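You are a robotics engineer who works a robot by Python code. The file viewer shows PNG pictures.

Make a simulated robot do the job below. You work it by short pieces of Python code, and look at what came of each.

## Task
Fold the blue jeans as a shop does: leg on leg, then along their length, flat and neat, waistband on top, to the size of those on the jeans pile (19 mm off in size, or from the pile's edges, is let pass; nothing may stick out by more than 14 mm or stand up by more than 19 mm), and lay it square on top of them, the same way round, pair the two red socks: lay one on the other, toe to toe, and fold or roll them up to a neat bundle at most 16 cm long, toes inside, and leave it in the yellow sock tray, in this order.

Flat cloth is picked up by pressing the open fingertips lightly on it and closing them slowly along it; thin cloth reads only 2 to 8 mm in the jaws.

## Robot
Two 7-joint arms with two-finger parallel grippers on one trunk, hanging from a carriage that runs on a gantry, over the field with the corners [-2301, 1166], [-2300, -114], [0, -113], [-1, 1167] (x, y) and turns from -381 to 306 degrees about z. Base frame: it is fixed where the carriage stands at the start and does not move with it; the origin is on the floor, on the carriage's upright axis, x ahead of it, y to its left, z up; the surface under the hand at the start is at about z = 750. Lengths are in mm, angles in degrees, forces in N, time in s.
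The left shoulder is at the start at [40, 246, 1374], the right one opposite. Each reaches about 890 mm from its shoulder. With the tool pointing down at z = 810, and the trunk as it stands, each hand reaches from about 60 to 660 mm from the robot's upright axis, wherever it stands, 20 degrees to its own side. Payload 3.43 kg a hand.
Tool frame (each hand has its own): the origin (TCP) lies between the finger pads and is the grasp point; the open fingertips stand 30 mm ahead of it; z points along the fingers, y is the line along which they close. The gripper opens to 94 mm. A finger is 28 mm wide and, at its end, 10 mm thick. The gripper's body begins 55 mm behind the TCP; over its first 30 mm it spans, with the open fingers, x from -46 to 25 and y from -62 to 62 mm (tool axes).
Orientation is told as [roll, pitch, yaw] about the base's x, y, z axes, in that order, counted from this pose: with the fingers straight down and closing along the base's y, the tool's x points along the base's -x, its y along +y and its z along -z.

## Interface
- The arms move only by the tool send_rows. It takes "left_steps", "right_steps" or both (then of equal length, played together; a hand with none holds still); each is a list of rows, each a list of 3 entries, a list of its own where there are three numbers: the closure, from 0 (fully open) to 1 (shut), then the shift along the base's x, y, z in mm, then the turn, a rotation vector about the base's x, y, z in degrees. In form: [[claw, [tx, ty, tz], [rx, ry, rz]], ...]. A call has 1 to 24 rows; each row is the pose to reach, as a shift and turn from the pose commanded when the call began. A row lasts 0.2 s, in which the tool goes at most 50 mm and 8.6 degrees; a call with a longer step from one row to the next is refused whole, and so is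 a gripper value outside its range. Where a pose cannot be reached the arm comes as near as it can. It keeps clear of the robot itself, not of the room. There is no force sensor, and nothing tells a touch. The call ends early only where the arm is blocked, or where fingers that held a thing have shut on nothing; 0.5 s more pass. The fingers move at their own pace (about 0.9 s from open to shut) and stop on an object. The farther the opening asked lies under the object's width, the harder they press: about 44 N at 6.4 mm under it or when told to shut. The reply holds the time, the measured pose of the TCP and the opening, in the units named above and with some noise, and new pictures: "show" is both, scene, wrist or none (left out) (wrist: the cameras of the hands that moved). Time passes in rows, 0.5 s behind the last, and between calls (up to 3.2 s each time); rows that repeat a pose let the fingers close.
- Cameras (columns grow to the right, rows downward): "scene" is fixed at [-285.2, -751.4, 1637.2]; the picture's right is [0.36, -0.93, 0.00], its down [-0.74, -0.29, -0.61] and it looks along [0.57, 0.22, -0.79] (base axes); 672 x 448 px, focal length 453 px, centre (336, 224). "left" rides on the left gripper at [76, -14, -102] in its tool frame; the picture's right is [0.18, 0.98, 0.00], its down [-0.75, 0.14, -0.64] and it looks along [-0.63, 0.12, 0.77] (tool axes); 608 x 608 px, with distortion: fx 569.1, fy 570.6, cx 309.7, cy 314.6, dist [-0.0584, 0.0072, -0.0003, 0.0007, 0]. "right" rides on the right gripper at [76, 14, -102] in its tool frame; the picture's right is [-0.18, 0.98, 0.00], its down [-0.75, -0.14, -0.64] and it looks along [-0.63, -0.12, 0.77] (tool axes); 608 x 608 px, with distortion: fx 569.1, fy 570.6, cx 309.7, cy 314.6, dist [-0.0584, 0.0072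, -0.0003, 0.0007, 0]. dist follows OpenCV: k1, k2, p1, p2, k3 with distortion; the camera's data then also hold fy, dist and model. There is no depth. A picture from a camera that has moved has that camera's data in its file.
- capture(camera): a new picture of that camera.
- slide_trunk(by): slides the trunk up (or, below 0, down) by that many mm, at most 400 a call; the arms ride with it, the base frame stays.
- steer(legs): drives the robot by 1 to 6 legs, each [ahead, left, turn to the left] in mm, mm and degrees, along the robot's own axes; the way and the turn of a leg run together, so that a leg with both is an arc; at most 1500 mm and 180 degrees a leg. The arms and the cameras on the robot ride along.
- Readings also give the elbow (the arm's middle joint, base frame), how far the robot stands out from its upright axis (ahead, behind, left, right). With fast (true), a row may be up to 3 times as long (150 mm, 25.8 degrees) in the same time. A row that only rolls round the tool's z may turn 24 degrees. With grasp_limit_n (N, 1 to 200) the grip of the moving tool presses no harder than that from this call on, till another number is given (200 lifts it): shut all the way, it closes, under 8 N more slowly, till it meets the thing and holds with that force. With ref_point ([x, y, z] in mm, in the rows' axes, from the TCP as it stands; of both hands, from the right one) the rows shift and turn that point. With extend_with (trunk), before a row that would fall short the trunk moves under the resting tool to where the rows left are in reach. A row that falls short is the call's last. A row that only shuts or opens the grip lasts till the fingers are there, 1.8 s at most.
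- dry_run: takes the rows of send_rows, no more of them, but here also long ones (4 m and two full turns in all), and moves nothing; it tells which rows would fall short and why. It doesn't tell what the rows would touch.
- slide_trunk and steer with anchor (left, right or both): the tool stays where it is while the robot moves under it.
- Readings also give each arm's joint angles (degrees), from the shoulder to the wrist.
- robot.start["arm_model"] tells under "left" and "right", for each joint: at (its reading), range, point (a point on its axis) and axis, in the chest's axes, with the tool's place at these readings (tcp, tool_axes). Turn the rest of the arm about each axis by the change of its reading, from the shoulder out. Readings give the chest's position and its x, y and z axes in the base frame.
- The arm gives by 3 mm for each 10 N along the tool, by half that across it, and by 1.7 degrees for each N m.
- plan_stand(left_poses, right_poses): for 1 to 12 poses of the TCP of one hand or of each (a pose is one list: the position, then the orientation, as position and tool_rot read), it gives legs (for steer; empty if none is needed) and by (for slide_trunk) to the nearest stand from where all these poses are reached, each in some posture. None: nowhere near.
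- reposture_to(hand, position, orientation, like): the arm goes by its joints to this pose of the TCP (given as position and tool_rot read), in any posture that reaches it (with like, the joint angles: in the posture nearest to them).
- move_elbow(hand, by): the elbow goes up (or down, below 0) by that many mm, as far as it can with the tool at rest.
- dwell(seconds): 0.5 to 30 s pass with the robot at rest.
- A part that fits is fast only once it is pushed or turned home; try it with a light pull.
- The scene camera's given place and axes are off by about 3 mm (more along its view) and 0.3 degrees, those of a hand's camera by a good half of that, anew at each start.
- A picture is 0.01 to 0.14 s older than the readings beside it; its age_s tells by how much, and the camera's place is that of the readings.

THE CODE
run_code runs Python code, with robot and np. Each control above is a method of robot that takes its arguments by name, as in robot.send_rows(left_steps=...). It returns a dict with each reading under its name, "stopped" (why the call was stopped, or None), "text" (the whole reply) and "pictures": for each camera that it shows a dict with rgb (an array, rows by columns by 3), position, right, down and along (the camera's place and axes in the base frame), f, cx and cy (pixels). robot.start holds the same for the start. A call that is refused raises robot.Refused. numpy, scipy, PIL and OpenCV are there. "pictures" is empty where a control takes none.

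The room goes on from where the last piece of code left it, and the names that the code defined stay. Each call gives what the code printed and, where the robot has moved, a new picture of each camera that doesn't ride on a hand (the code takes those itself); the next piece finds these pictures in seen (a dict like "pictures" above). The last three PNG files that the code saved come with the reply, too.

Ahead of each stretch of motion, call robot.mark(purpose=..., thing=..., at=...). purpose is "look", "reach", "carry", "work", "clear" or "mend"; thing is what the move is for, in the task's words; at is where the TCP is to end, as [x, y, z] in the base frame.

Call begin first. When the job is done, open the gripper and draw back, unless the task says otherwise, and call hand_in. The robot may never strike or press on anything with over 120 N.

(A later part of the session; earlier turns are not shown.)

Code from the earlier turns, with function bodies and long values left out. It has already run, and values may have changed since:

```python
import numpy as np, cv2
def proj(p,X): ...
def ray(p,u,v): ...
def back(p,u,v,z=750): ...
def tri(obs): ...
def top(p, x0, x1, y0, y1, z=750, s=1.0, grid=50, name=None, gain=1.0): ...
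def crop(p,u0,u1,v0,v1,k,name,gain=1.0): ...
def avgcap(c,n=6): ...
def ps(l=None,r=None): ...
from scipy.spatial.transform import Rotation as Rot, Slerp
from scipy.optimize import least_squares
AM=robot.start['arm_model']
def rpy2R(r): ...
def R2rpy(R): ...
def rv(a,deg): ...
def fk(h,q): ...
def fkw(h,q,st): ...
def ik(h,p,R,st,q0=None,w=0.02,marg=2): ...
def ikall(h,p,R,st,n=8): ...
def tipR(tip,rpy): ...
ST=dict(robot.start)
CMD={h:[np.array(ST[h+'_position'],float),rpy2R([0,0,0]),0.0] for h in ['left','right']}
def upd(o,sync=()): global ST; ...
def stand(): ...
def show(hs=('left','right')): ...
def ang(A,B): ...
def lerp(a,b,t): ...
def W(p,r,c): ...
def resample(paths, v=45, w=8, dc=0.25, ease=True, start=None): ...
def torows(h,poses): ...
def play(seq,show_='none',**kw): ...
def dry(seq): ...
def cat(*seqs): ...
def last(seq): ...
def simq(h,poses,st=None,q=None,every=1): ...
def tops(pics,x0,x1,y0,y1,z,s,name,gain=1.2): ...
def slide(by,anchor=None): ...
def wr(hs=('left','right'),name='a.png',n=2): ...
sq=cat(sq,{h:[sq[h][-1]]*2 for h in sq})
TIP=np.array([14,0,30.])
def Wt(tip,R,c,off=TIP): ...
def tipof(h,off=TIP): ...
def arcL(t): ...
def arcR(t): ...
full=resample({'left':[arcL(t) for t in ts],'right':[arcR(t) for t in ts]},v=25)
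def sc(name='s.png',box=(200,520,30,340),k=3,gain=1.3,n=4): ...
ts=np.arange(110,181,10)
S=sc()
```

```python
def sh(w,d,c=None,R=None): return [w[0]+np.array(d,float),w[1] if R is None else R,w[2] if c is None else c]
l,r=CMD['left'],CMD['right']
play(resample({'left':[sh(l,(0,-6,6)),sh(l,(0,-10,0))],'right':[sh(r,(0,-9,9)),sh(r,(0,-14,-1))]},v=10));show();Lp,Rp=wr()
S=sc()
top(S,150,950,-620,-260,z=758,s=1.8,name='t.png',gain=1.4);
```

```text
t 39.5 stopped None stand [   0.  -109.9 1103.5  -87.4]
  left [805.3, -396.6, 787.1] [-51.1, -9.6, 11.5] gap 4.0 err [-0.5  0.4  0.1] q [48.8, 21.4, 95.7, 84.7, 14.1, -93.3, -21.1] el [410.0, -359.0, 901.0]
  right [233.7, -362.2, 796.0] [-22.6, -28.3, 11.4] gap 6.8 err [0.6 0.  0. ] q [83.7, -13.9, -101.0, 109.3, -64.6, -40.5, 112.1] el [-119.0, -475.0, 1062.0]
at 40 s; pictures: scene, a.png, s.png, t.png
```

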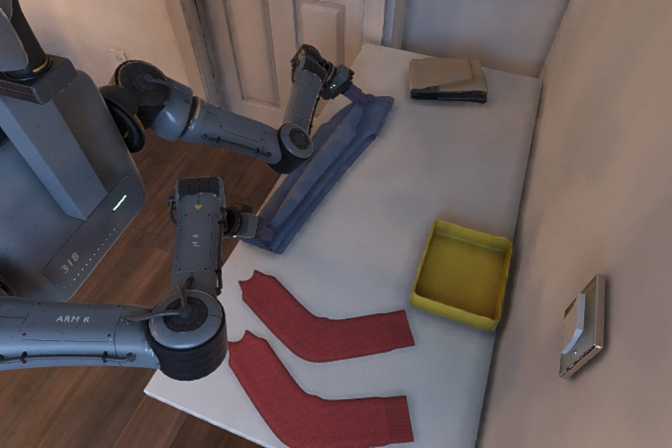

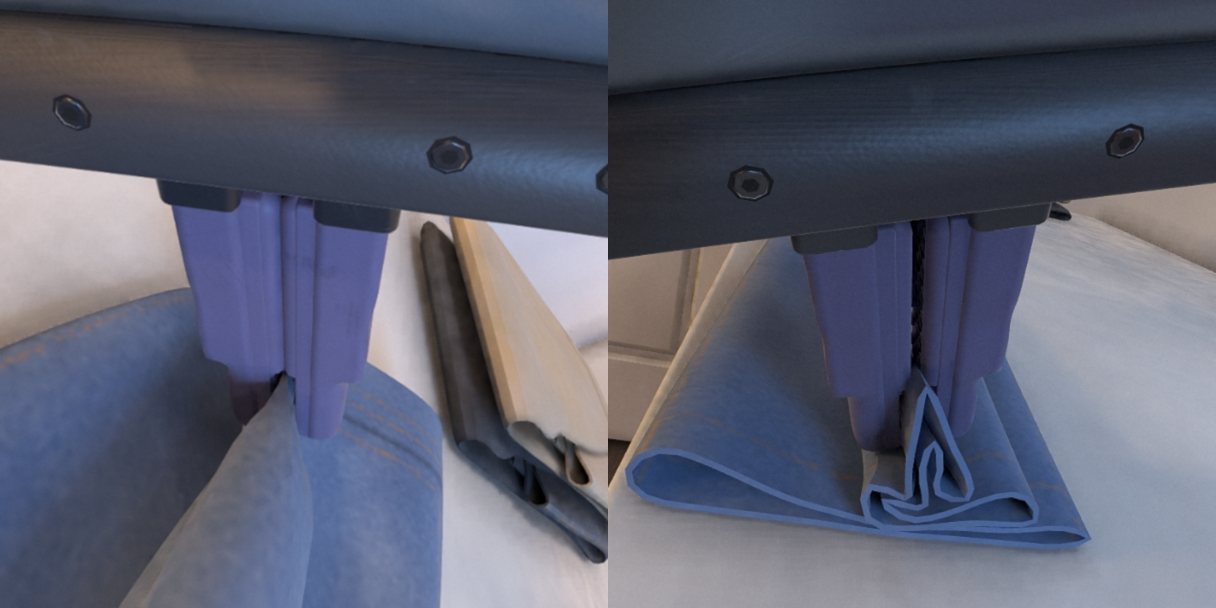

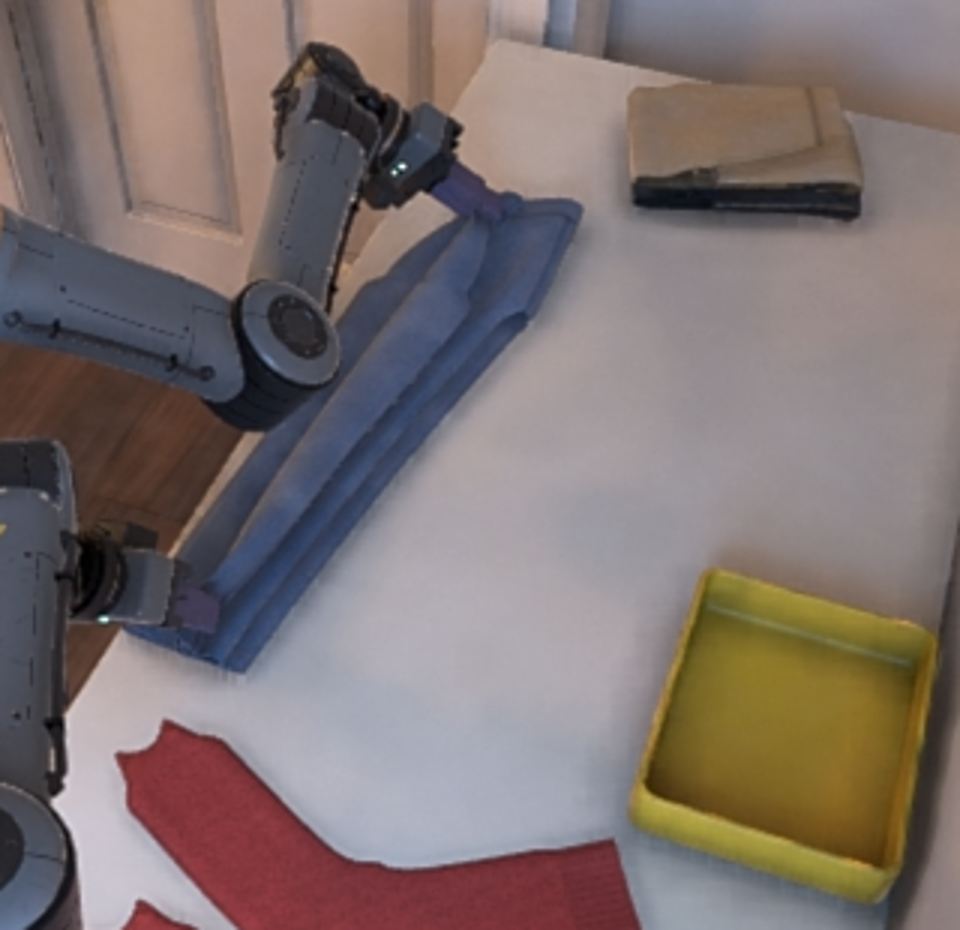

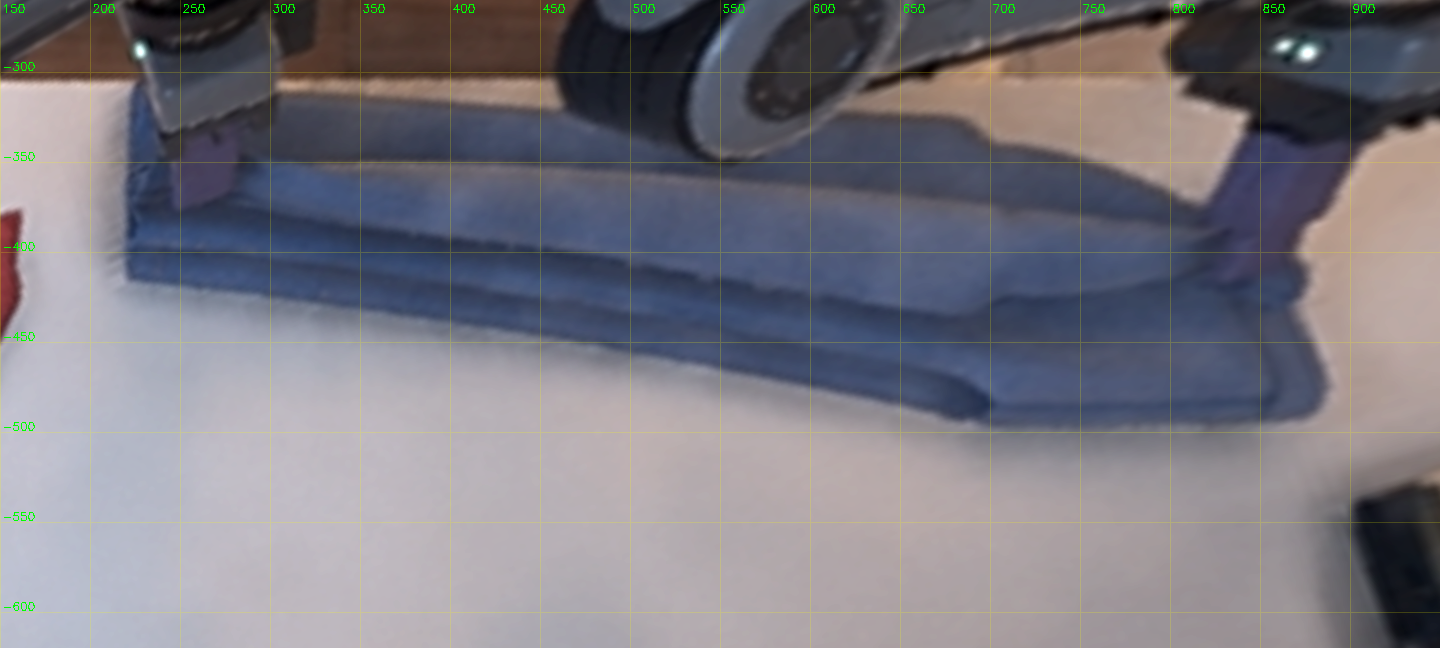

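```python
def arcL2(t,dz=0):
    a=np.radians(t);f=t/180
    return Wt((800,-508-90*np.cos(a),752+88*np.sin(a)+14*f+dz),rv([1,0,0],-50*f)@rpy2R((0,-30+15*f,0)),1)
def arcR2(t,dz=0):
    a=np.radians(t);f=t/180
    return Wt((235,-416-50*np.cos(a),752+52*np.sin(a)+14*f+dz),rv([1,0,0],-20*f)@rpy2R((0,-30,0)),1)
robot.mark(purpose='mend',thing='blue jeans: top leg onto the lower one',at=arcL2(180)[0].tolist())
up=[(150,0,10),(120,0,22),(92,0,30)]
sq=resample({'left':[arcL2(t,a) for t,a,b in up]+[arcL2(t) for t in (100,115,130)],'right':[arcR2(t,b) for t,a,b in up]+[arcR2(t) for t in (100,115,130)]},v=20)
play(sq);show();Lp,Rp=wr()
S=sc()
top(S,150,950,-620,-260,z=758,s=1.8,name='t.png',gain=1.4);
```

```text
t 42.6 stopped None stand [-1.0000e-01 -1.0990e+02  1.1027e+03 -8.7400e+01]
  left [802.7, -431.2, 855.6] [-37.7, -15.2, 11.6] gap 4.0 err [-0.7 -0.5 -0.5] q [36.8, 21.8, 69.9, 89.8, 21.5, -94.1, -3.4] el [409.0, -322.0, 866.0]
  right [232.8, -375.9, 832.7] [-16.8, -29.3, 8.6] gap 6.8 err [ 0.7 -0.3 -1.2] q [86.0, -10.3, -94.5, 109.8, -66.5, -31.8, 111.6] el [-138.0, -483.0, 1077.0]
at 43 s; pictures: scene, a.png, s.png, t.png
```

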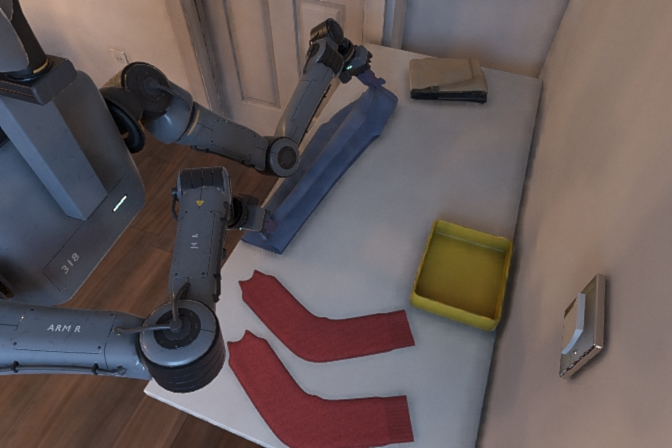

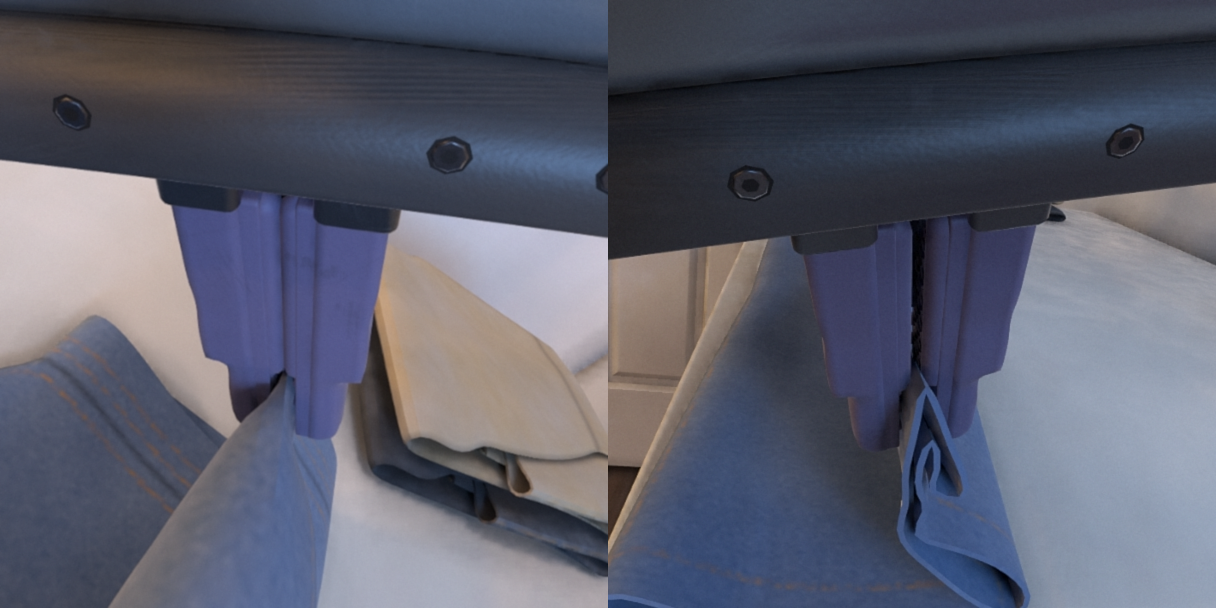

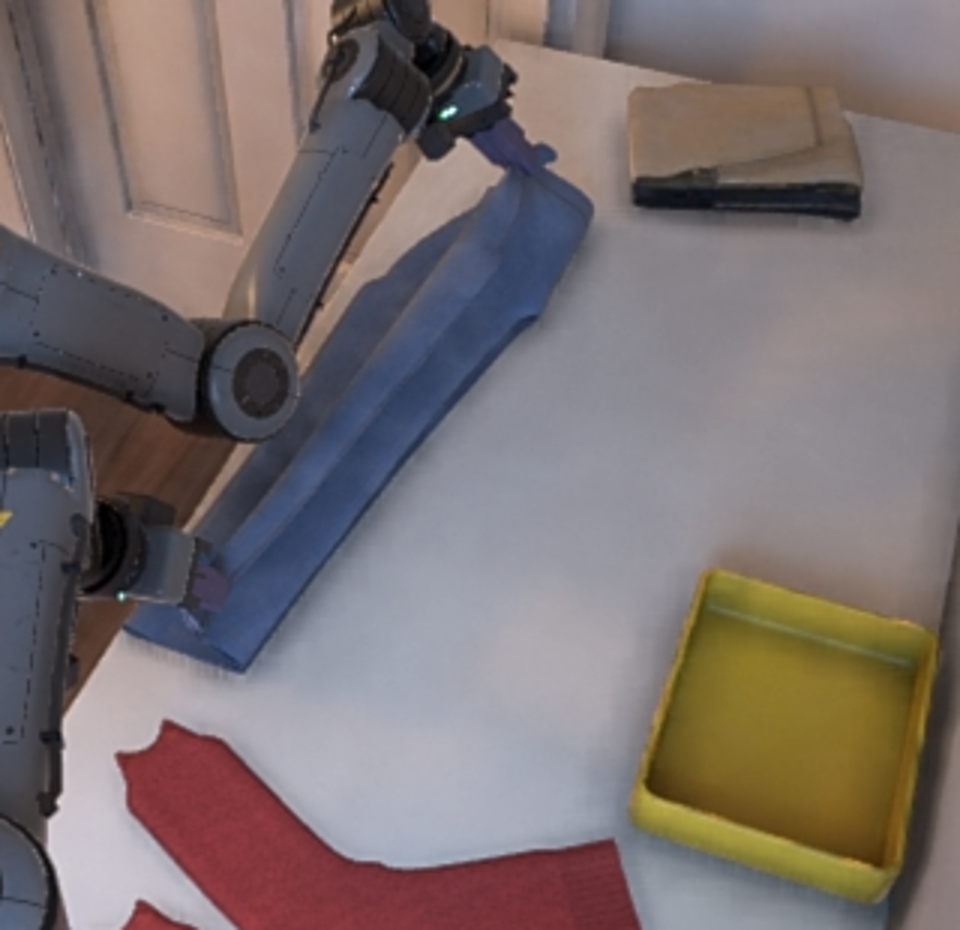

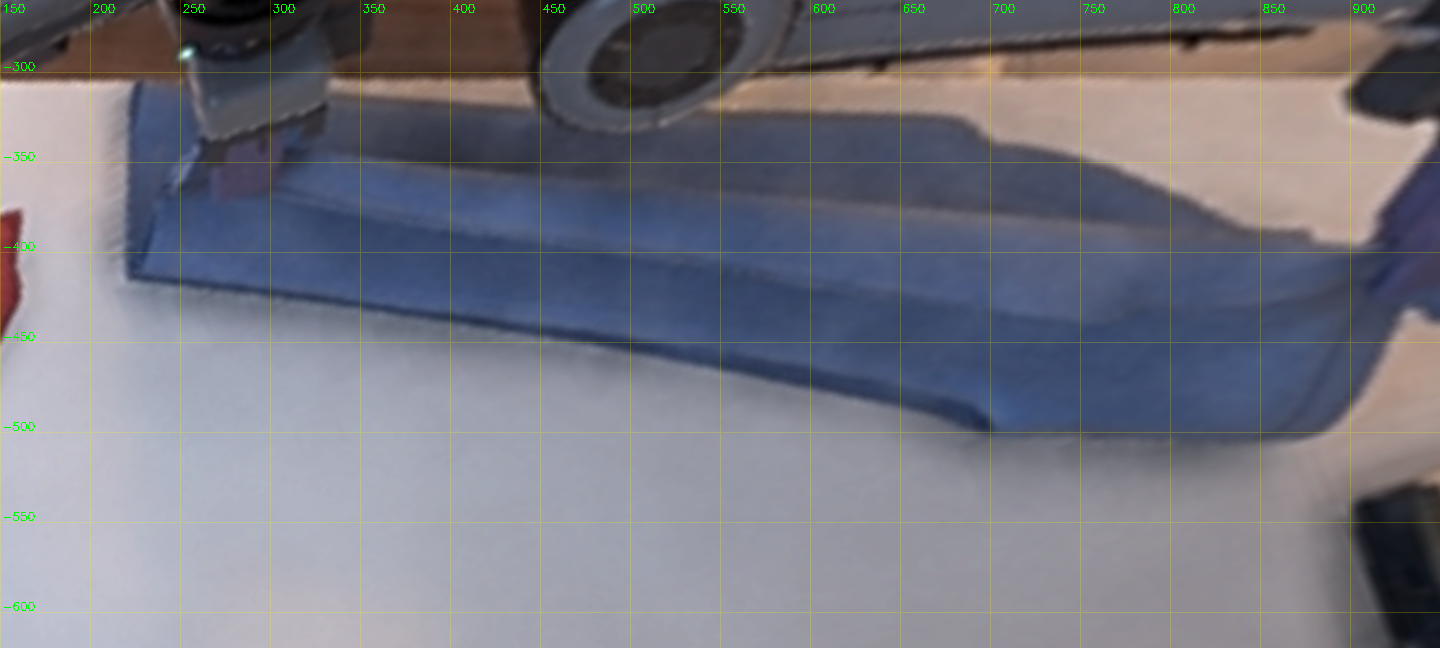

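```python
ts=(140,150,160,170,180)
sq=resample({'left':[arcL2(t) for t in ts],'right':[arcR2(t) for t in ts]},v=18)
play(sq)
l,r=CMD['left'],CMD['right']
robot.mark(purpose='clear',thing='blue jeans',at=(l[0]+[0,60,20]).tolist())
sq=resample({'left':[sh(l,(0,6,9),0.72),sh(l,(0,50,10),0.68)],'right':[sh(r,(0,4,4),0.70),sh(r,(0,45,6),0.66)]},v=14,dc=0.1)
o=dry(sq)
play(sq);show();Lp,Rp=wr()
S=sc()
top(S,150,950,-620,-260,z=758,s=1.8,name='t.png',gain=1.4);
```

```text
dry 8 every row is in reach
t 47.1 stopped None stand [-1.0000e-01 -1.1010e+02  1.1022e+03 -8.7400e+01]
  left [805.7, -343.4, 796.6] [-51.3, -9.4, 11.6] gap 31.0 err [-0.1 -0.4 -0.4] q [46.5, 24.4, 98.8, 87.8, 13.3, -100.0, -22.5] el [425.0, -343.0, 895.0]
  right [232.3, -310.1, 802.3] [-23.0, -28.3, 11.6] gap 31.9 err [ 0.2 -0.4 -0.7] q [84.3, -21.1, -100.8, 112.4, -73.2, -42.8, 125.6] el [-80.0, -457.0, 1066.0]
at 47 s; pictures: scene, a.png, s.png, t.png
```

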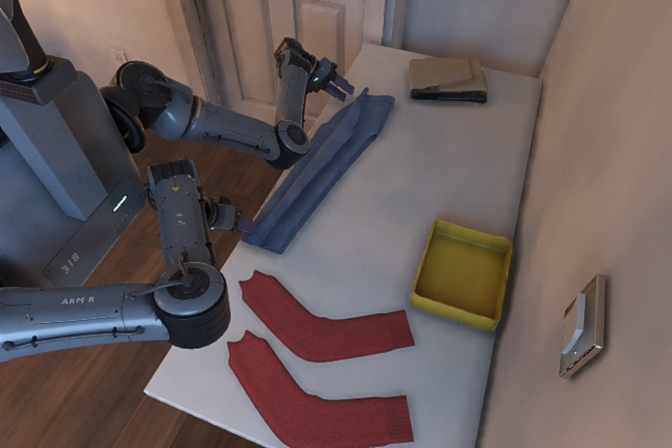

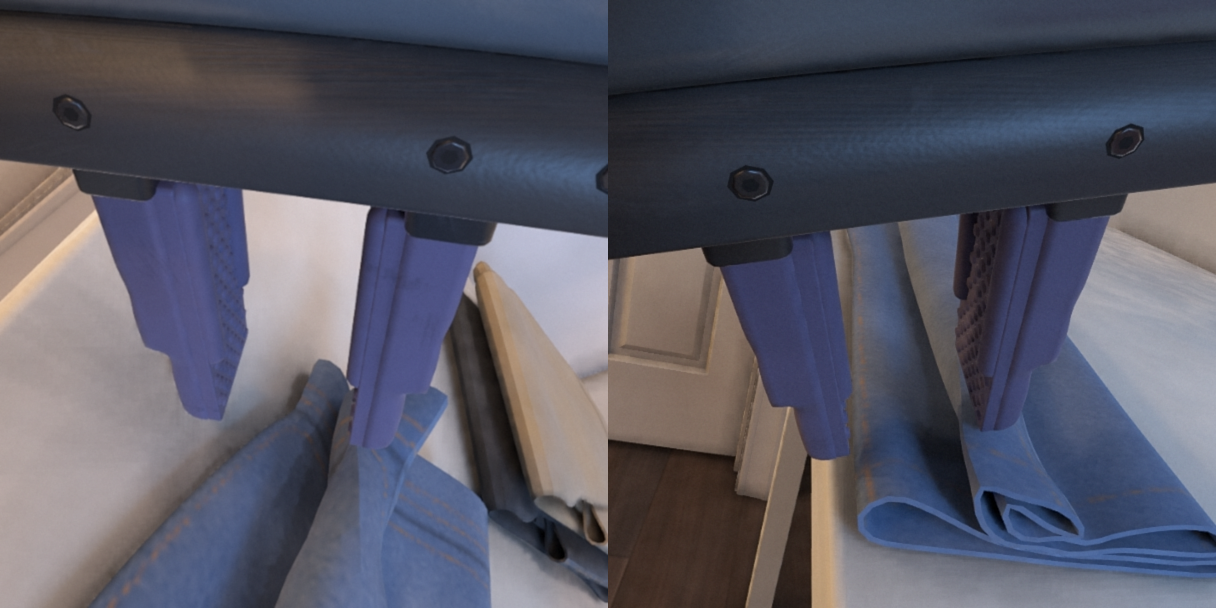

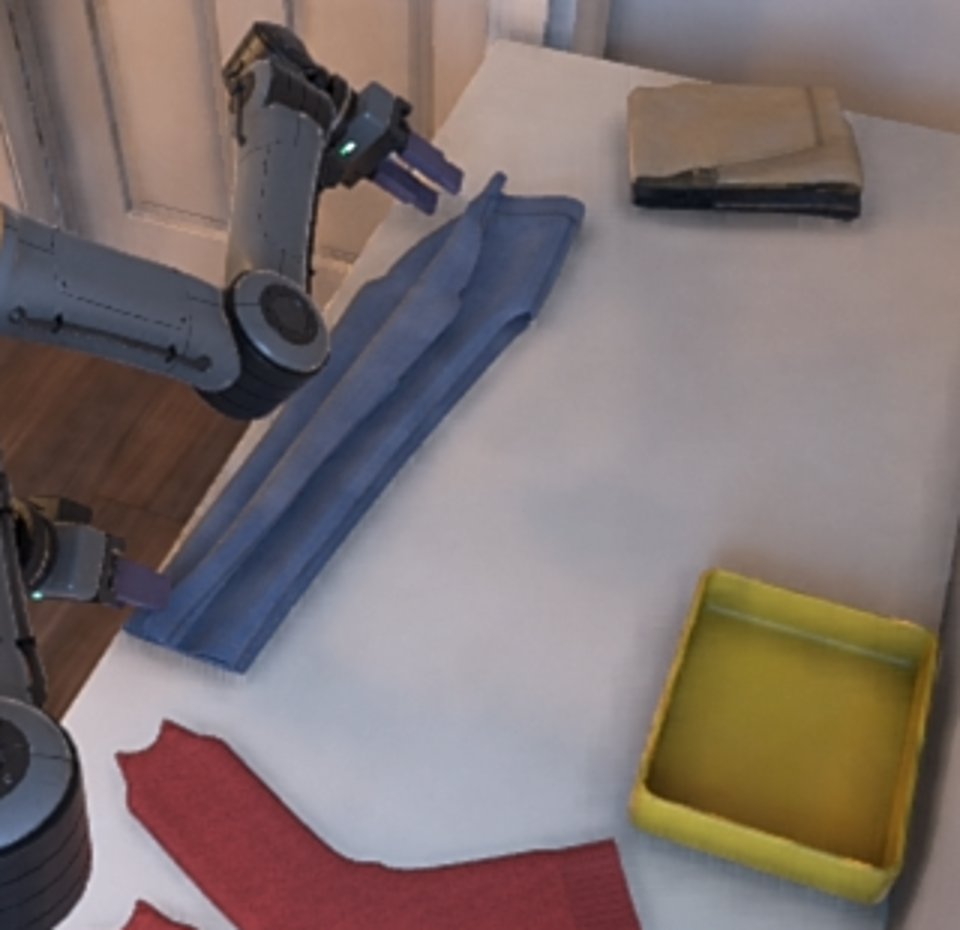

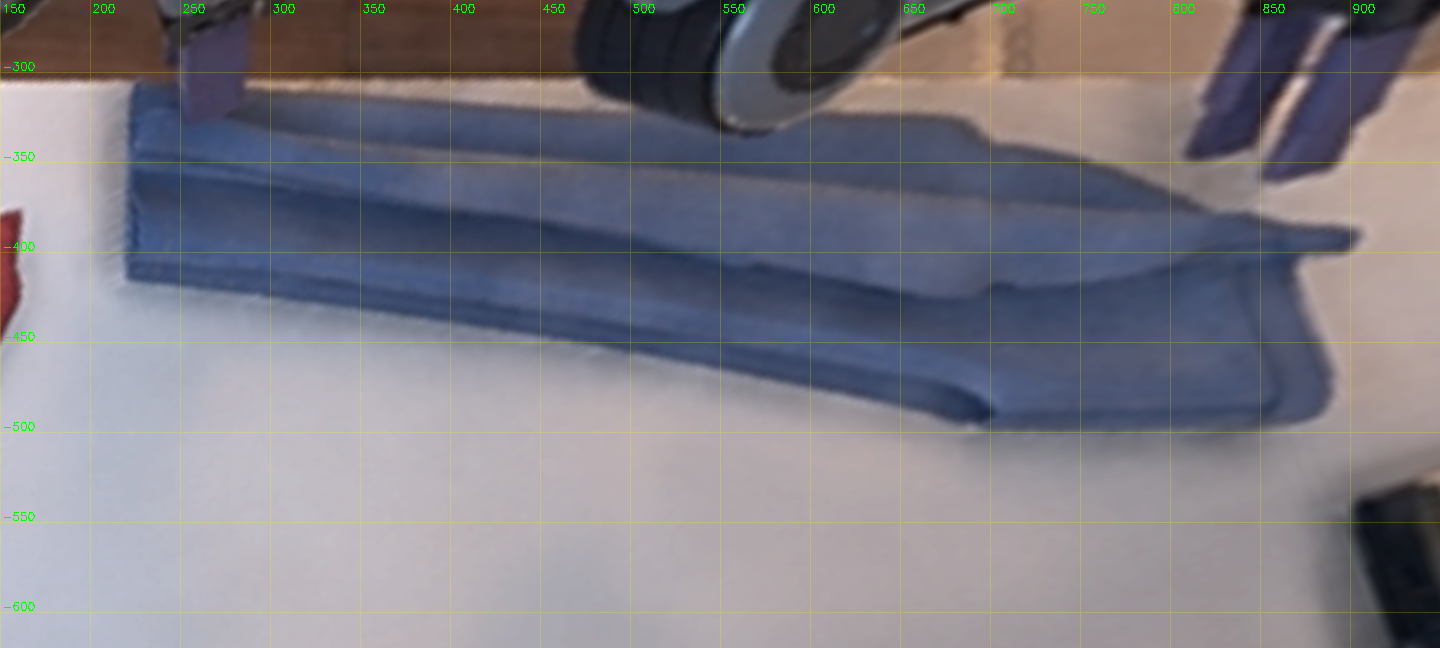

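```python
robot.mark(purpose='mend',thing='blue jeans: folded-back outer seam',at=[640,-335,800])
slide(58);show()
RL=rv([1,0,0],12)@rpy2R((0,0,-90));RR=rv([1,0,0],12)@rpy2R((0,-35,0))
T0=np.array([0,0,30.])
l,r=CMD['left'],CMD['right']
sqA=resample({'left':[Wt((640,-452,815),RL,0,T0),Wt((640,-456,785),RL,0,T0)],'right':[Wt((290,-398,810),RR,1),Wt((290,-402,785),RR,1)]},v=40)
sqB=resample({'left':[Wt((640,-456,765),RL,0,T0),Wt((640,-400,764),RL,0,T0),Wt((640,-335,774),RL,0,T0)],'right':[Wt((290,-402,763),RR,1),Wt((290,-365,763),RR,1),Wt((290,-322,772),RR,1)]},v=15,start=last(sqA))
o=dry(cat(sqA,sqB))
for h in sqA: simq(h,cat(sqA,sqB)[h],every=5)
```

```text
None None
t 48.4 stopped None stand [-2.0000e-01 -1.0990e+02  1.1599e+03 -8.7400e+01]
  left [805.3, -343.0, 853.6] [-51.3, -9.4, 11.6] gap 31.0 err [0. 0. 0.] q [46.4, 24.4, 98.7, 87.8, 14.0, -100.0, -23.0] el [425.0, -342.0, 952.0]
  right [231.9, -309.5, 859.8] [-23.0, -28.2, 11.6] gap 31.9 err [0. 0. 0.] q [84.1, -21.1, -100.7, 112.5, -73.5, -42.9, 125.6] el [-80.0, -457.0, 1123.0]
dry 27 left hand would fall short: row 3, 4, 5, 6, 7, 8, 9, 10, 11, 12, 13, 14, 15, 16, 17, 18, 19, 20, 21, 22, 23, 24 (row 3: the arm would meet the robot's body; short by 14.0 mm and 8.0 degrees; another posture of the arm reaches the last pose; with extend_with the robot looks for a place from which the rows are in reach)
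left 0 [ 799. -347.  853.] 0.0 0.0 [  45.   24.   97.   88.   13. -102.  -23.] [ 422. -338.  947.]
left 5 [ 741. -388.  850.] 1.6 0.6 [  34.   21.   80.   88.    0. -113.  -26.] [ 404. -307.  909.]
left 6 [ 730. -396.  849.] 6.2 2.3 [  31.   20.   76.   89.   -0. -113.  -28.] [ 398. -299.  900.]
left 7 [ 718. -404.  849.] 10.4 3.9 [  29.   19.   71.   89.   -0. -113.  -30.] [ 394. -290.  893.]
left 8 [ 707. -412.  848.] 14.3 5.5 [  26.   19.   67.   90.   -0. -113.  -32.] [ 391. -281.  886.]
left 9 [ 695. -420.  847.] 18.0 6.9 [  24.   19.   62.   90.   -0. -113.  -35.] [ 389. -271.  880.]
left 10 [ 683. -428.  847.] 21.3 8.3 [  21.   19.   57.   91.   -0. -113.  -37.] [ 388. -261.  876.]
left 11 [ 672. -436.  846.] 24.5 9.5 [  19.   20.   52.   91.   -0. -113.  -39.] [ 390. -251.  872.]
left 12 [ 660. -444.  845.] 27.4 10.7 [  17.   20.   47.   92.   -0. -113.  -42.] [ 392. -242.  870.]
left 13 [ 649. -452.  845.] 30.0 11.8 [  15.   22.   42.   92.   -0. -113.  -44.] [ 396. -233.  869.]
left 14 [ 640. -460.  834.] 29.0 11.3 [  14.   23.   38.   91.   -0. -113.  -46.] [ 400. -228.  869.]
left 15 [ 640. -462.  814.] 23.5 8.7 [  14.   23.   37.   88.   -0. -113.  -45.] [ 400. -231.  870.]
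left 16 [ 640. -462.  808.] 21.6 7.9 [  14.   23.   37.   87.   -0. -113.  -45.] [ 400. -232.  870.]
left 17 [ 640. -462.  795.] 17.6 6.2 [  14.   23.   37.   85.   -0. -113.  -45.] [ 399. -233.  870.]
left 18 [ 640. -448.  794.] 18.3 6.8 [  12.   22.   39.   88.   -0. -113.  -46.] [ 395. -222.  865.]
left 19 [ 640. -434.  794.] 18.9 7.3 [  10.   21.   40.   91.   -0. -113.  -47.] [ 390. -211.  860.]
left 20 [ 640. -420.  794.] 19.4 7.7 [   8.   20.   42.   93.   -0. -113.  -48.] [ 385. -200.  855.]
left 21 [ 640. -405.  794.] 19.7 8.1 [   6.   19.   44.   95.   -0. -113.  -49.] [ 380. -190.  851.]
left 22 [ 640. -391.  796.] 20.6 8.7 [   4.   18.   45.   98.   -0. -113.  -51.] [ 375. -180.  847.]
left 23 [ 640. -377.  798.] 21.3 9.3 [   3.   17.   47.  100.   -0. -113.  -52.] [ 370. -170.  844.]
left 24 [ 640. -363.  800.] 21.9 9.7 [   1.   16.   49.  102.   -0. -113.  -53.] [ 365. -161.  841.]
left 25 [ 640. -348.  802.] 22.4 10.2 [  -0.   15.   50.  105.   -0. -113.  -55.] [ 360. -152.  839.]
left 26 [ 640. -341.  803.] 22.6 10.3 [  -1.   15.   51.  106.   -0. -113.  -55.] [ 357. -148.  838.]
right 0 [ 234. -313.  859.] 0.0 0.0 [  84.  -20. -100.  112.  -72.  -42.  124.] [ -86. -459. 1120.]
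right 5 [ 252. -346.  853.] 0.0 0.0 [ 80. -12. -98. 106. -59. -32. 109.] [-130. -476. 1100.]
right 10 [ 271. -380.  847.] 0.0 0.0 [ 77.  -8. -95.  97. -53. -18. 100.] [-151. -478. 1082.]
right 15 [ 284. -409.  817.] 0.0 0.0 [ 73.  -8. -96.  86. -49.  -8.  92.] [-152. -472. 1059.]
right 20 [ 284. -381.  795.] 0.0 0.0 [ 70.  -9. -98.  88. -47. -11.  93.] [-149. -466. 1042.]
right 25 [ 284. -333.  803.] 0.0 0.0 [ 69. -10. -98.  94. -48. -17.  98.] [-142. -461. 1037.]
right 26 [ 284. -329.  804.] 0.0 0.0 [ 69. -10. -98.  94. -48. -18.  98.] [-141. -461. 1037.]
at 48 s; pictures: scene
```

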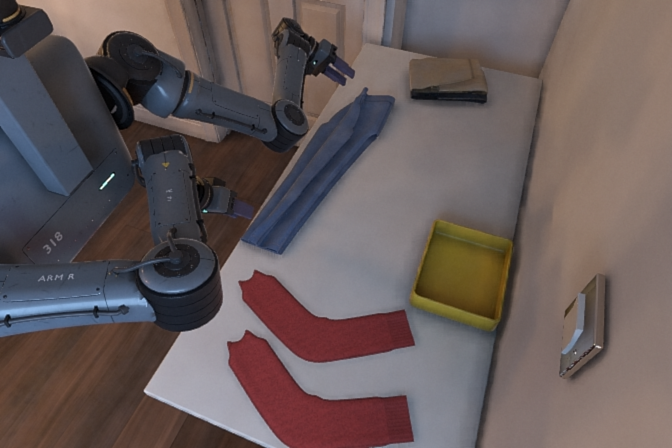

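```python
def swivel(h,dz,q=None,pose=None,st=None):
    q=np.array(ST[h+'_joint angles'] if q is None else q);st=stand() if st is None else st
    p,R,pts=fkw(h,q,st);z0=pts[3][2];rg=np.array(AM[h]['range'])
    for z in np.linspace(z0,z0+dz,11)[1:]:
        def f(x):
            a,b,pt=fkw(h,x,st);return np.r_[a-p,Rot.from_matrix(b@R.T).as_rotvec()*200,.05*(pt[3][2]-z),.01*(x-q)]
        q=least_squares(f,np.clip(q,rg[:,0]+1.1,rg[:,1]-1.1),bounds=(rg[:,0]+1,rg[:,1]-1)).x
    print('swivel',q.round(),fkw(h,q,st)[2][3].round());return q
for dz in (100,180):
    q=swivel('left',dz);q=simq('left',cat(sqA,sqB)['left'],q=q,every=6)
    nx=resample({'left':[Wt((225,-360,830),rpy2R((0,0,-90)),0,T0),Wt((225,-360,752),rpy2R((0,0,-90)),0,T0)]},start=last(sqB))
    q=simq('left',nx['left'],q=q,every=4)
```

```text
swivel [  56.   37.  124.   75.  -83. -108.   47.] [ 482. -329. 1003.]
left 0 [ 799. -347.  853.] 0.0 0.0 [  57.   37.  123.   75.  -82. -110.   44.] [ 480. -333. 1005.]
left 6 [ 730. -396.  849.] 6.2 2.3 [  31.   20.   76.   89.   -0. -113.  -28.] [ 398. -299.  900.]
left 7 [ 718. -404.  849.] 10.4 3.9 [  29.   19.   71.   89.   -0. -113.  -30.] [ 394. -290.  893.]
left 8 [ 707. -412.  848.] 14.3 5.5 [  26.   19.   67.   90.   -0. -113.  -32.] [ 391. -281.  886.]
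left 9 [ 695. -420.  847.] 18.0 6.9 [  24.   19.   62.   90.   -0. -113.  -35.] [ 389. -271.  880.]
left 10 [ 683. -428.  847.] 21.3 8.3 [  21.   19.   57.   91.   -0. -113.  -37.] [ 388. -261.  876.]
left 11 [ 672. -436.  846.] 24.5 9.5 [  19.   20.   52.   91.   -0. -113.  -39.] [ 390. -251.  872.]
left 12 [ 660. -444.  845.] 27.4 10.7 [  17.   20.   47.   92.   -0. -113.  -42.] [ 392. -242.  870.]
left 13 [ 649. -452.  845.] 30.0 11.8 [  15.   22.   42.   92.   -0. -113.  -44.] [ 396. -233.  869.]
left 14 [ 640. -460.  834.] 29.0 11.3 [  14.   23.   38.   91.   -0. -113.  -46.] [ 400. -228.  869.]
left 15 [ 640. -462.  814.] 23.5 8.7 [  14.   23.   37.   88.   -0. -113.  -45.] [ 400. -231.  870.]
left 16 [ 640. -462.  808.] 21.6 7.9 [  14.   23.   37.   87.   -0. -113.  -45.] [ 400. -232.  870.]
left 17 [ 640. -462.  795.] 17.6 6.2 [  14.   23.   37.   85.    0. -113.  -45.] [ 400. -233.  870.]
left 18 [ 640. -448.  794.] 18.3 6.8 [  12.   22.   39.   88.   -0. -113.  -46.] [ 395. -222.  865.]
left 19 [ 640. -434.  794.] 18.9 7.3 [  10.   21.   40.   91.   -0. -113.  -47.] [ 390. -211.  860.]
left 20 [ 640. -420.  794.] 19.4 7.7 [   8.   20.   42.   93.   -0. -113.  -48.] [ 385. -200.  855.]
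left 21 [ 640. -405.  794.] 19.7 8.1 [   6.   19.   44.   95.   -0. -113.  -49.] [ 380. -190.  851.]
left 22 [ 640. -391.  796.] 20.6 8.7 [   4.   18.   45.   98.   -0. -113.  -51.] [ 375. -180.  847.]
left 23 [ 640. -377.  798.] 21.3 9.3 [   3.   17.   47.  100.   -0. -113.  -52.] [ 370. -170.  844.]
left 24 [ 640. -363.  800.] 21.9 9.7 [   1.   16.   49.  102.   -0. -113.  -53.] [ 365. -161.  841.]
left 25 [ 640. -348.  802.] 22.4 10.2 [  -0.   15.   50.  105.   -0. -113.  -55.] [ 360. -152.  839.]
left 26 [ 640. -341.  803.] 22.6 10.3 [  -1.   15.   51.  106.   -0. -113.  -55.] [ 357. -148.  838.]
left 0 [ 619. -342.  806.] 23.9 11.3 [  -2.   12.   51.  110.   -0. -113.  -54.] [ 340. -141.  832.]
left 1 [ 578. -344.  812.] 25.8 12.7 [  -5.    6.   49.  118.   -0. -113.  -51.] [ 307. -126.  825.]
left 2 [ 537. -346.  817.] 27.0 13.6 [  -8.    1.   46.  125.   -0. -113.  -48.] [ 276. -111.  822.]
left 3 [ 496. -348.  823.] 27.5 13.9 [ -12.   -3.   42.  132.   -0. -113.  -45.] [249. -94. 823.]
left 4 [ 455. -350.  829.] 27.4 13.8 [ -15.   -6.   37.  138.   -0. -113.  -40.] [227. -75. 826.]
left 5 [ 414. -351.  834.] 27.8 13.2 [ -19.   -8.   31.  142.   -0. -113.  -34.] [212. -56. 832.]
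left 6 [ 373. -353.  840.] 40.1 11.0 [ -21.   -7.   24.  142.   -0. -113.  -28.] [212. -48. 834.]
left 7 [ 332. -355.  845.] 52.3 9.1 [ -22.   -6.   17.  142.   -0. -113.  -20.] [217. -41. 836.]
left 8 [ 291. -357.  851.] 61.8 7.7 [ -23.   -3.    8.  142.   -0. -113.  -11.] [229. -36. 836.]
left 9 [ 250. -359.  857.] 67.4 6.9 [ -23.    0.   -2.  142.   -0. -113.   -1.] [245. -36. 836.]
left 10 [ 225. -360.  844.] 55.8 5.7 [ -23.    3.   -8.  142.   -0. -113.    6.] [257. -34. 836.]
left 11 [ 225. -360.  803.] 21.0 3.1 [ -26.    3.   -7.  142.   -0. -113.    6.] [259. -20. 841.]
left 12 [ 225. -360.  782.] 4.1 2.0 [ -27.    4.   -7.  142.   -0. -113.    6.] [260. -13. 844.]
swivel [  56.   37.  124.   75.  -83. -108.   47.] [ 482. -329. 1003.]
left 0 [ 799. -347.  853.] 0.0 0.0 [  57.   37.  123.   75.  -82. -110.   44.] [ 480. -333. 1005.]
left 6 [ 730. -396.  849.] 6.2 2.3 [  31.   20.   76.   89.   -0. -113.  -28.] [ 398. -299.  900.]
left 7 [ 718. -404.  849.] 10.4 3.9 [  29.   19.   71.   89.   -0. -113.  -30.] [ 394. -290.  893.]
left 8 [ 707. -412.  848.] 14.3 5.5 [  26.   19.   67.   90.   -0. -113.  -32.] [ 391. -281.  886.]
left 9 [ 695. -420.  847.] 18.0 6.9 [  24.   19.   62.   90.   -0. -113.  -35.] [ 389. -271.  880.]
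left 10 [ 683. -428.  847.] 21.3 8.3 [  21.   19.   57.   91.   -0. -113.  -37.] [ 388. -261.  876.]
left 11 [ 672. -436.  846.] 24.5 9.5 [  19.   20.   52.   91.   -0. -113.  -39.] [ 390. -251.  872.]
left 12 [ 660. -444.  845.] 27.4 10.7 [  17.   20.   47.   92.   -0. -113.  -42.] [ 392. -242.  870.]
left 13 [ 649. -452.  845.] 30.0 11.8 [  15.   22.   42.   92.   -0. -113.  -44.] [ 396. -233.  869.]
left 14 [ 640. -460.  834.] 29.0 11.3 [  14.   23.   38.   91.   -0. -113.  -46.] [ 400. -228.  869.]
left 15 [ 640. -462.  814.] 23.5 8.7 [  14.   23.   37.   88.   -0. -113.  -45.] [ 400. -231.  870.]
left 16 [ 640. -462.  808.] 21.6 7.9 [  14.   23.   37.   87.   -0. -113.  -45.] [ 400. -232.  870.]
left 17 [ 640. -462.  795.] 17.6 6.2 [  14.   23.   37.   85.   -0. -113.  -45.] [ 399. -233.  870.]
left 18 [ 640. -448.  794.] 18.3 6.8 [  12.   22.   39.   88.   -0. -113.  -46.] [ 395. -222.  865.]
left 19 [ 640. -434.  794.] 18.9 7.3 [  10.   21.   40.   91.   -0. -113.  -47.] [ 390. -211.  860.]
left 20 [ 640. -420.  794.] 19.4 7.7 [   8.   20.   42.   93.   -0. -113.  -48.] [ 385. -200.  855.]
left 21 [ 640. -405.  794.] 19.7 8.1 [   6.   19.   44.   95.   -0. -113.  -49.] [ 380. -190.  851.]
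left 22 [ 640. -391.  796.] 20.6 8.7 [   4.   18.   45.   98.   -0. -113.  -51.] [ 375. -180.  847.]
left 23 [ 640. -377.  798.] 21.3 9.3 [   3.   17.   47.  100.   -0. -113.  -52.] [ 370. -170.  844.]
left 24 [ 640. -363.  800.] 21.9 9.7 [   1.   16.   49.  102.   -0. -113.  -53.] [ 365. -161.  841.]
left 25 [ 640. -348.  802.] 22.4 10.2 [  -0.   15.   50.  105.   -0. -113.  -55.] [ 360. -152.  839.]
left 26 [ 640. -341.  803.] 22.6 10.3 [  -1.   15.   51.  106.   -0. -113.  -55.] [ 357. -148.  838.]
left 0 [ 619. -342.  806.] 23.9 11.3 [  -2.   12.   51.  110.   -0. -113.  -54.] [ 340. -141.  832.]
left 1 [ 578. -344.  812.] 25.8 12.7 [  -5.    6.   49.  118.   -0. -113.  -51.] [ 307. -126.  825.]
left 2 [ 537. -346.  817.] 27.0 13.6 [  -8.    1.   46.  125.   -0. -113.  -48.] [ 276. -111.  822.]
left 3 [ 496. -348.  823.] 27.5 13.9 [ -12.   -3.   42.  132.   -0. -113.  -45.] [249. -94. 823.]
left 4 [ 455. -350.  829.] 27.4 13.8 [ -15.   -6.   37.  138.   -0. -113.  -40.] [227. -75. 826.]
left 5 [ 414. -351.  834.] 27.8 13.2 [ -19.   -8.   31.  142.   -0. -113.  -34.] [212. -56. 832.]
left 6 [ 373. -353.  840.] 40.1 11.0 [ -21.   -7.   24.  142.   -0. -113.  -28.] [212. -48. 834.]
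left 7 [ 332. -355.  845.] 52.3 9.1 [ -22.   -6.   17.  142.   -0. -113.  -20.] [217. -41. 836.]
left 8 [ 291. -357.  851.] 61.8 7.7 [ -23.   -3.    8.  142.   -0. -113.  -11.] [229. -36. 836.]
left 9 [ 250. -359.  857.] 67.4 6.9 [ -23.    0.   -2.  142.   -0. -113.   -1.] [245. -36. 836.]
left 10 [ 225. -360.  844.] 55.8 5.7 [ -23.    3.   -8.  142.   -0. -113.    6.] [257. -34. 836.]
left 11 [ 225. -360.  803.] 21.0 3.1 [ -26.    3.   -7.  142.   -0. -113.    6.] [259. -20. 841.]
left 12 [ 225. -360.  782.] 4.1 2.0 [ -27.    4.   -7.  142.   -0. -113.    6.] [260. -13. 844.]
at 48 s; pictures: none, as the robot has not moved
```

```python
def margin(h,q):
    rg=np.array(AM[h]['range']);return float(np.min(np.minimum(q-rg[:,0],rg[:,1]-q)))
def trackq(h,poses,q,st=None):
    st=stand() if st is None else st
    worst=0;mm=99;ez=9999;qs=[]
    for p,R,c in poses:
        q,e,a,el=ik(h,p,R,st,q);worst=max(worst,e+3*a);mm=min(mm,margin(h,q));ez=min(ez,el[2]);qs.append(q)
    return worst,mm,ez,qs
for yaw in (-90,90):
    Rv=rpy2R((0,0,yaw));RLs=rv([1,0,0],10)@Rv
    ws=[Wt((640,-455,830),RLs,0,T0),Wt((640,-455,765),RLs,0,T0),Wt((640,-335,774),RLs,0,T0),Wt((430,-360,830),Rv,0,T0),Wt((225,-360,752),Rv,0,T0),Wt((400,-370,900),rv([0,1,0],20)@Rv,0,T0),Wt((580,-380,770),rv([0,1,0],45)@Rv,0,T0),Wt((720,-400,840),rv([0,1,0],15)@Rv,0,T0),Wt((840,-440,752),Rv,0,T0),Wt((640,-440,930),rv([0,1,0],-20)@Rv,0,T0),Wt((450,-440,785),rv([0,1,0],-45)@Rv,0,T0)]
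    poses=resample({'left':ws[1:]},v=60,w=15,start={'left':ws[0]})['left']
    seenq=[]
    for e,a,q,el in ikall('left',ws[0][0],ws[0][1],stand(),14):
        if e>1 or any(np.abs(q-s).max()<25 for s in seenq): continue
        seenq.append(q);w_,mm,ez,qs=trackq('left',poses,q);print(yaw,q,el,'worst',round(w_,1),'margin',round(mm),'elbow z',round(ez),qs[-1].round())
```

```text
-90 [ 121.   73. -141.   77.  -82.   13.   87.] [ 570. -239. 1201.] worst 73.4 margin 2 elbow z 1089 [ 106.   38. -145.  120.  -82.  -19.  169.]
-90 [-48. 113.  19.  80. -73.  21.  92.] [ 561. -249. 1233.] worst 40.2 margin 2 elbow z 1121 [-64. 145.  25. 126. -75. -18. 170.]
-90 [-44. 139. -22.  89. -23.  40. 120.] [ 485. -322. 1320.] worst 40.2 margin 2 elbow z 1121 [-64. 145.  25. 126. -75. -18. 170.]
-90 [104.  14. 113.  82.  64.  27. 170.] [ 370. -449. 1225.] worst 95.1 margin 2 elbow z 1132 [114. -21. 145. 128.  12. -11. 170.]
90 [-47. 145. -28.  89. -10.  41. -52.] [ 463. -344. 1325.] worst 40.2 margin 2 elbow z 1121 [-64. 145.  25. 126. -75. -18. -10.]
90 [ 121.   73. -141.   77.  -82.   13.  -93.] [ 570. -239. 1201.] worst 73.4 margin 2 elbow z 1094 [ 106.   38. -145.  120.  -82.  -19.  -11.]
90 [-41. 126.  -5.  85. -50.  33. -76.] [ 529. -280. 1287.] worst 40.2 margin 2 elbow z 1121 [-64. 145.  25. 126. -75. -18. -10.]
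90 [91. 11. 98. 77. 82. 13. -1.] [ 359. -460. 1162.] worst 89.7 margin 2 elbow z 1115 [112. -21. 145. 125.  10.  -7.   0.]
at 48 s; pictures: none, as the robot has not moved
```

```python
slide(150,'both');show()
RL=rv([1,0,0],8)@rpy2R((0,0,-90));RR=rv([1,0,0],10)@rpy2R((0,-35,0))
sqA=resample({'left':[Wt((640,-452,815),RL,0,T0),Wt((640,-458,785),RL,0,T0)],'right':[Wt((290,-398,810),RR,1),Wt((290,-402,785),RR,1)]},v=40)
sqB=resample({'left':[Wt((640,-458,765),RL,0,T0),Wt((640,-400,764),RL,0,T0),Wt((640,-335,774),RL,0,T0)],'right':[Wt((290,-402,763),RR,1),Wt((290,-365,763),RR,1),Wt((290,-322,772),RR,1)]},v=15,start=last(sqA))
o=dry(cat(sqA,sqB))
if 'every row' in o['text']:
    play(sqA);show();Lp,Rp=wr();S=sc()
    tops([Lp,Rp],200,800,-560,-280,765,1.5,'t.png')
```

```text
None None
t 51.1 stopped None stand [-1.0000e-01 -1.1000e+02  1.3092e+03 -8.7400e+01]
  left [805.9, -342.8, 853.8] [-51.2, -9.5, 11.6] gap 31.0 err [0. 0. 0.] q [43.9, 27.5, 117.6, 68.2, 7.2, -83.9, -34.0] el [437.0, -320.0, 1092.0]
  right [232.5, -309.8, 859.6] [-23.0, -28.2, 11.6] gap 31.9 err [0. 0. 0.] q [74.3, -22.2, -124.7, 99.4, -41.0, -49.6, 105.1] el [-80.0, -442.0, 1210.0]
dry 27 every row is in reach
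t 54.8 stopped None stand [  -0.  -110.1 1310.2  -87.4]
  left [640.0, -462.0, 815.6] [-0.2, 8.1, -90.0] gap 93.9 err [0.  0.2 0.9] q [14.7, 19.3, 41.7, 69.8, -11.2, -99.4, -36.6] el [384.0, -235.0, 1014.0]
  right [283.9, -408.2, 817.3] [12.0, -34.4, -6.9] gap 0.0 err [-0.4 -0.5  0.2] q [62.1, -12.5, -111.1, 68.6, -32.4, -5.5, 79.9] el [-130.0, -438.0, 1148.0]
at 55 s; pictures: scene, a.png, s.png, t.png
```

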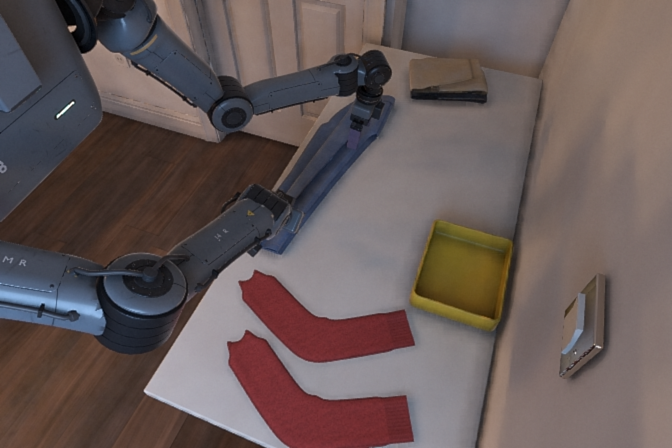

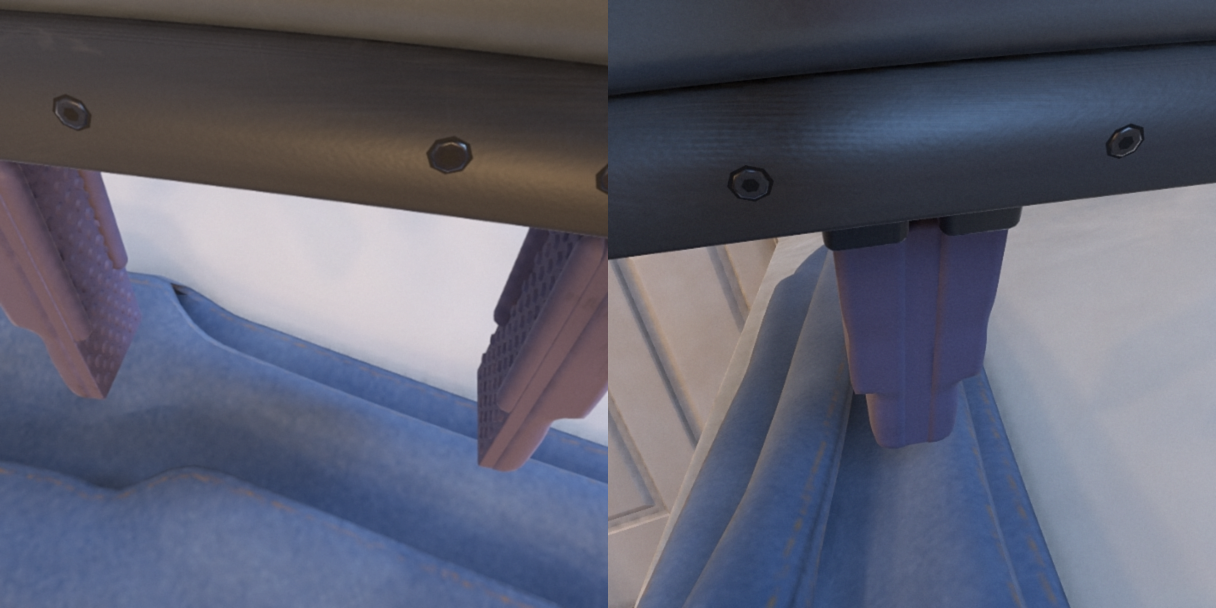

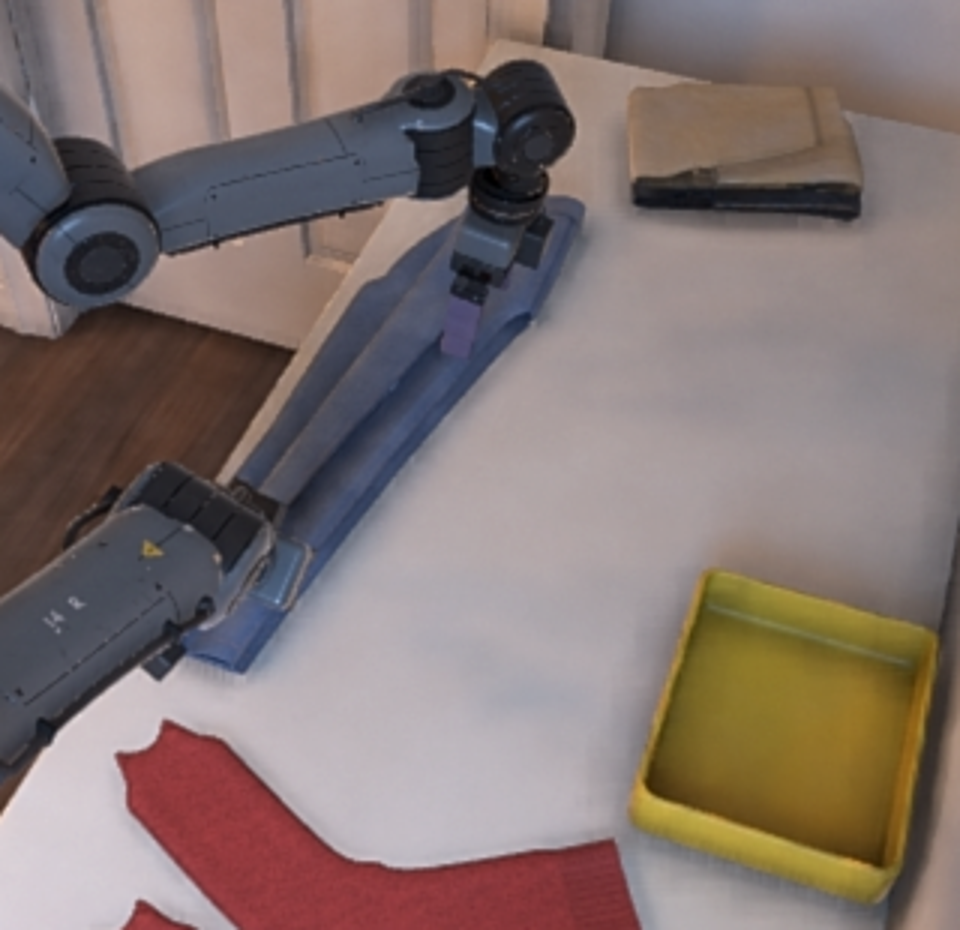

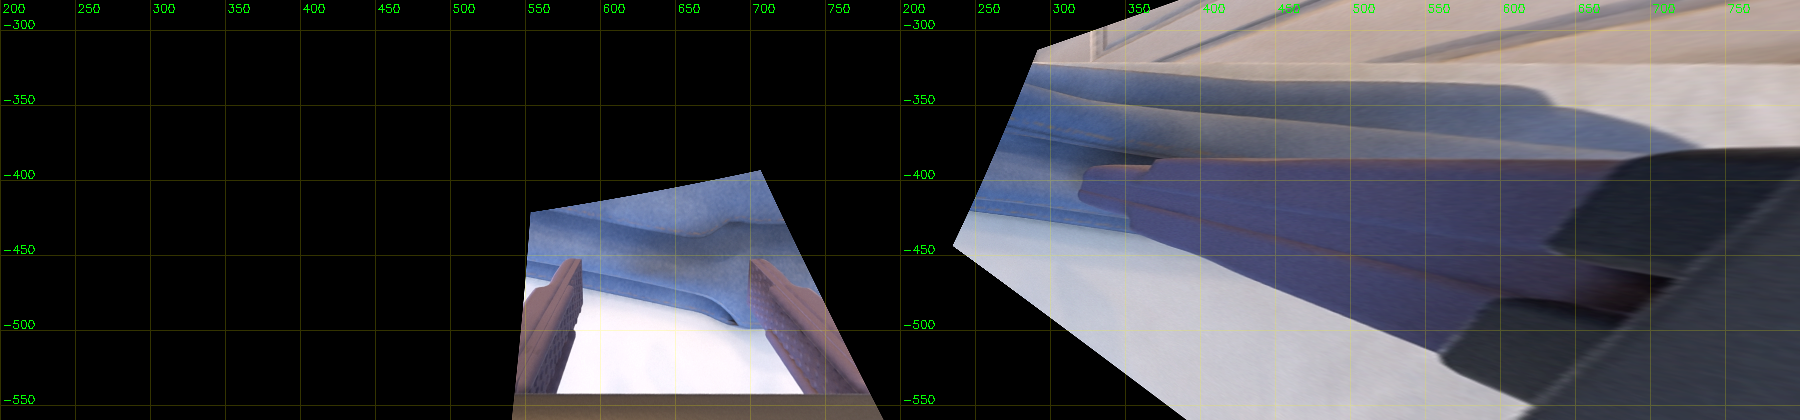

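```python
sqB=resample({'left':[Wt((640,-456,769),RL,0,T0),Wt((640,-410,767),RL,0,T0),Wt((640,-345,775),RL,0,T0)],'right':[Wt((290,-398,765),RR,1),Wt((290,-365,764),RR,1),Wt((290,-325,773),RR,1)]},v=15)
play(sqB);show();Lp,Rp=wr();S=sc()
top(S,150,950,-620,-260,z=758,s=1.8,name='t.png',gain=1.4);
```

```text
t 57.2 stopped None stand [  -0.  -110.1 1310.   -87.4]
  left [639.4, -349.4, 804.9] [-0.3, 8.1, -89.9] gap 93.9 err [-0.6 -0.2  0.2] q [3.4, 11.8, 55.5, 84.9, -15.1, -101.3, -43.9] el [343.0, -172.0, 985.0]
  right [283.7, -331.1, 805.8] [11.9, -34.4, -6.9] gap 0.0 err [-0.6 -0.4  0.7] q [58.7, -13.0, -114.7, 76.9, -29.4, -15.1, 83.4] el [-128.0, -426.0, 1130.0]
at 57 s; pictures: scene, a.png, s.png, t.png
```

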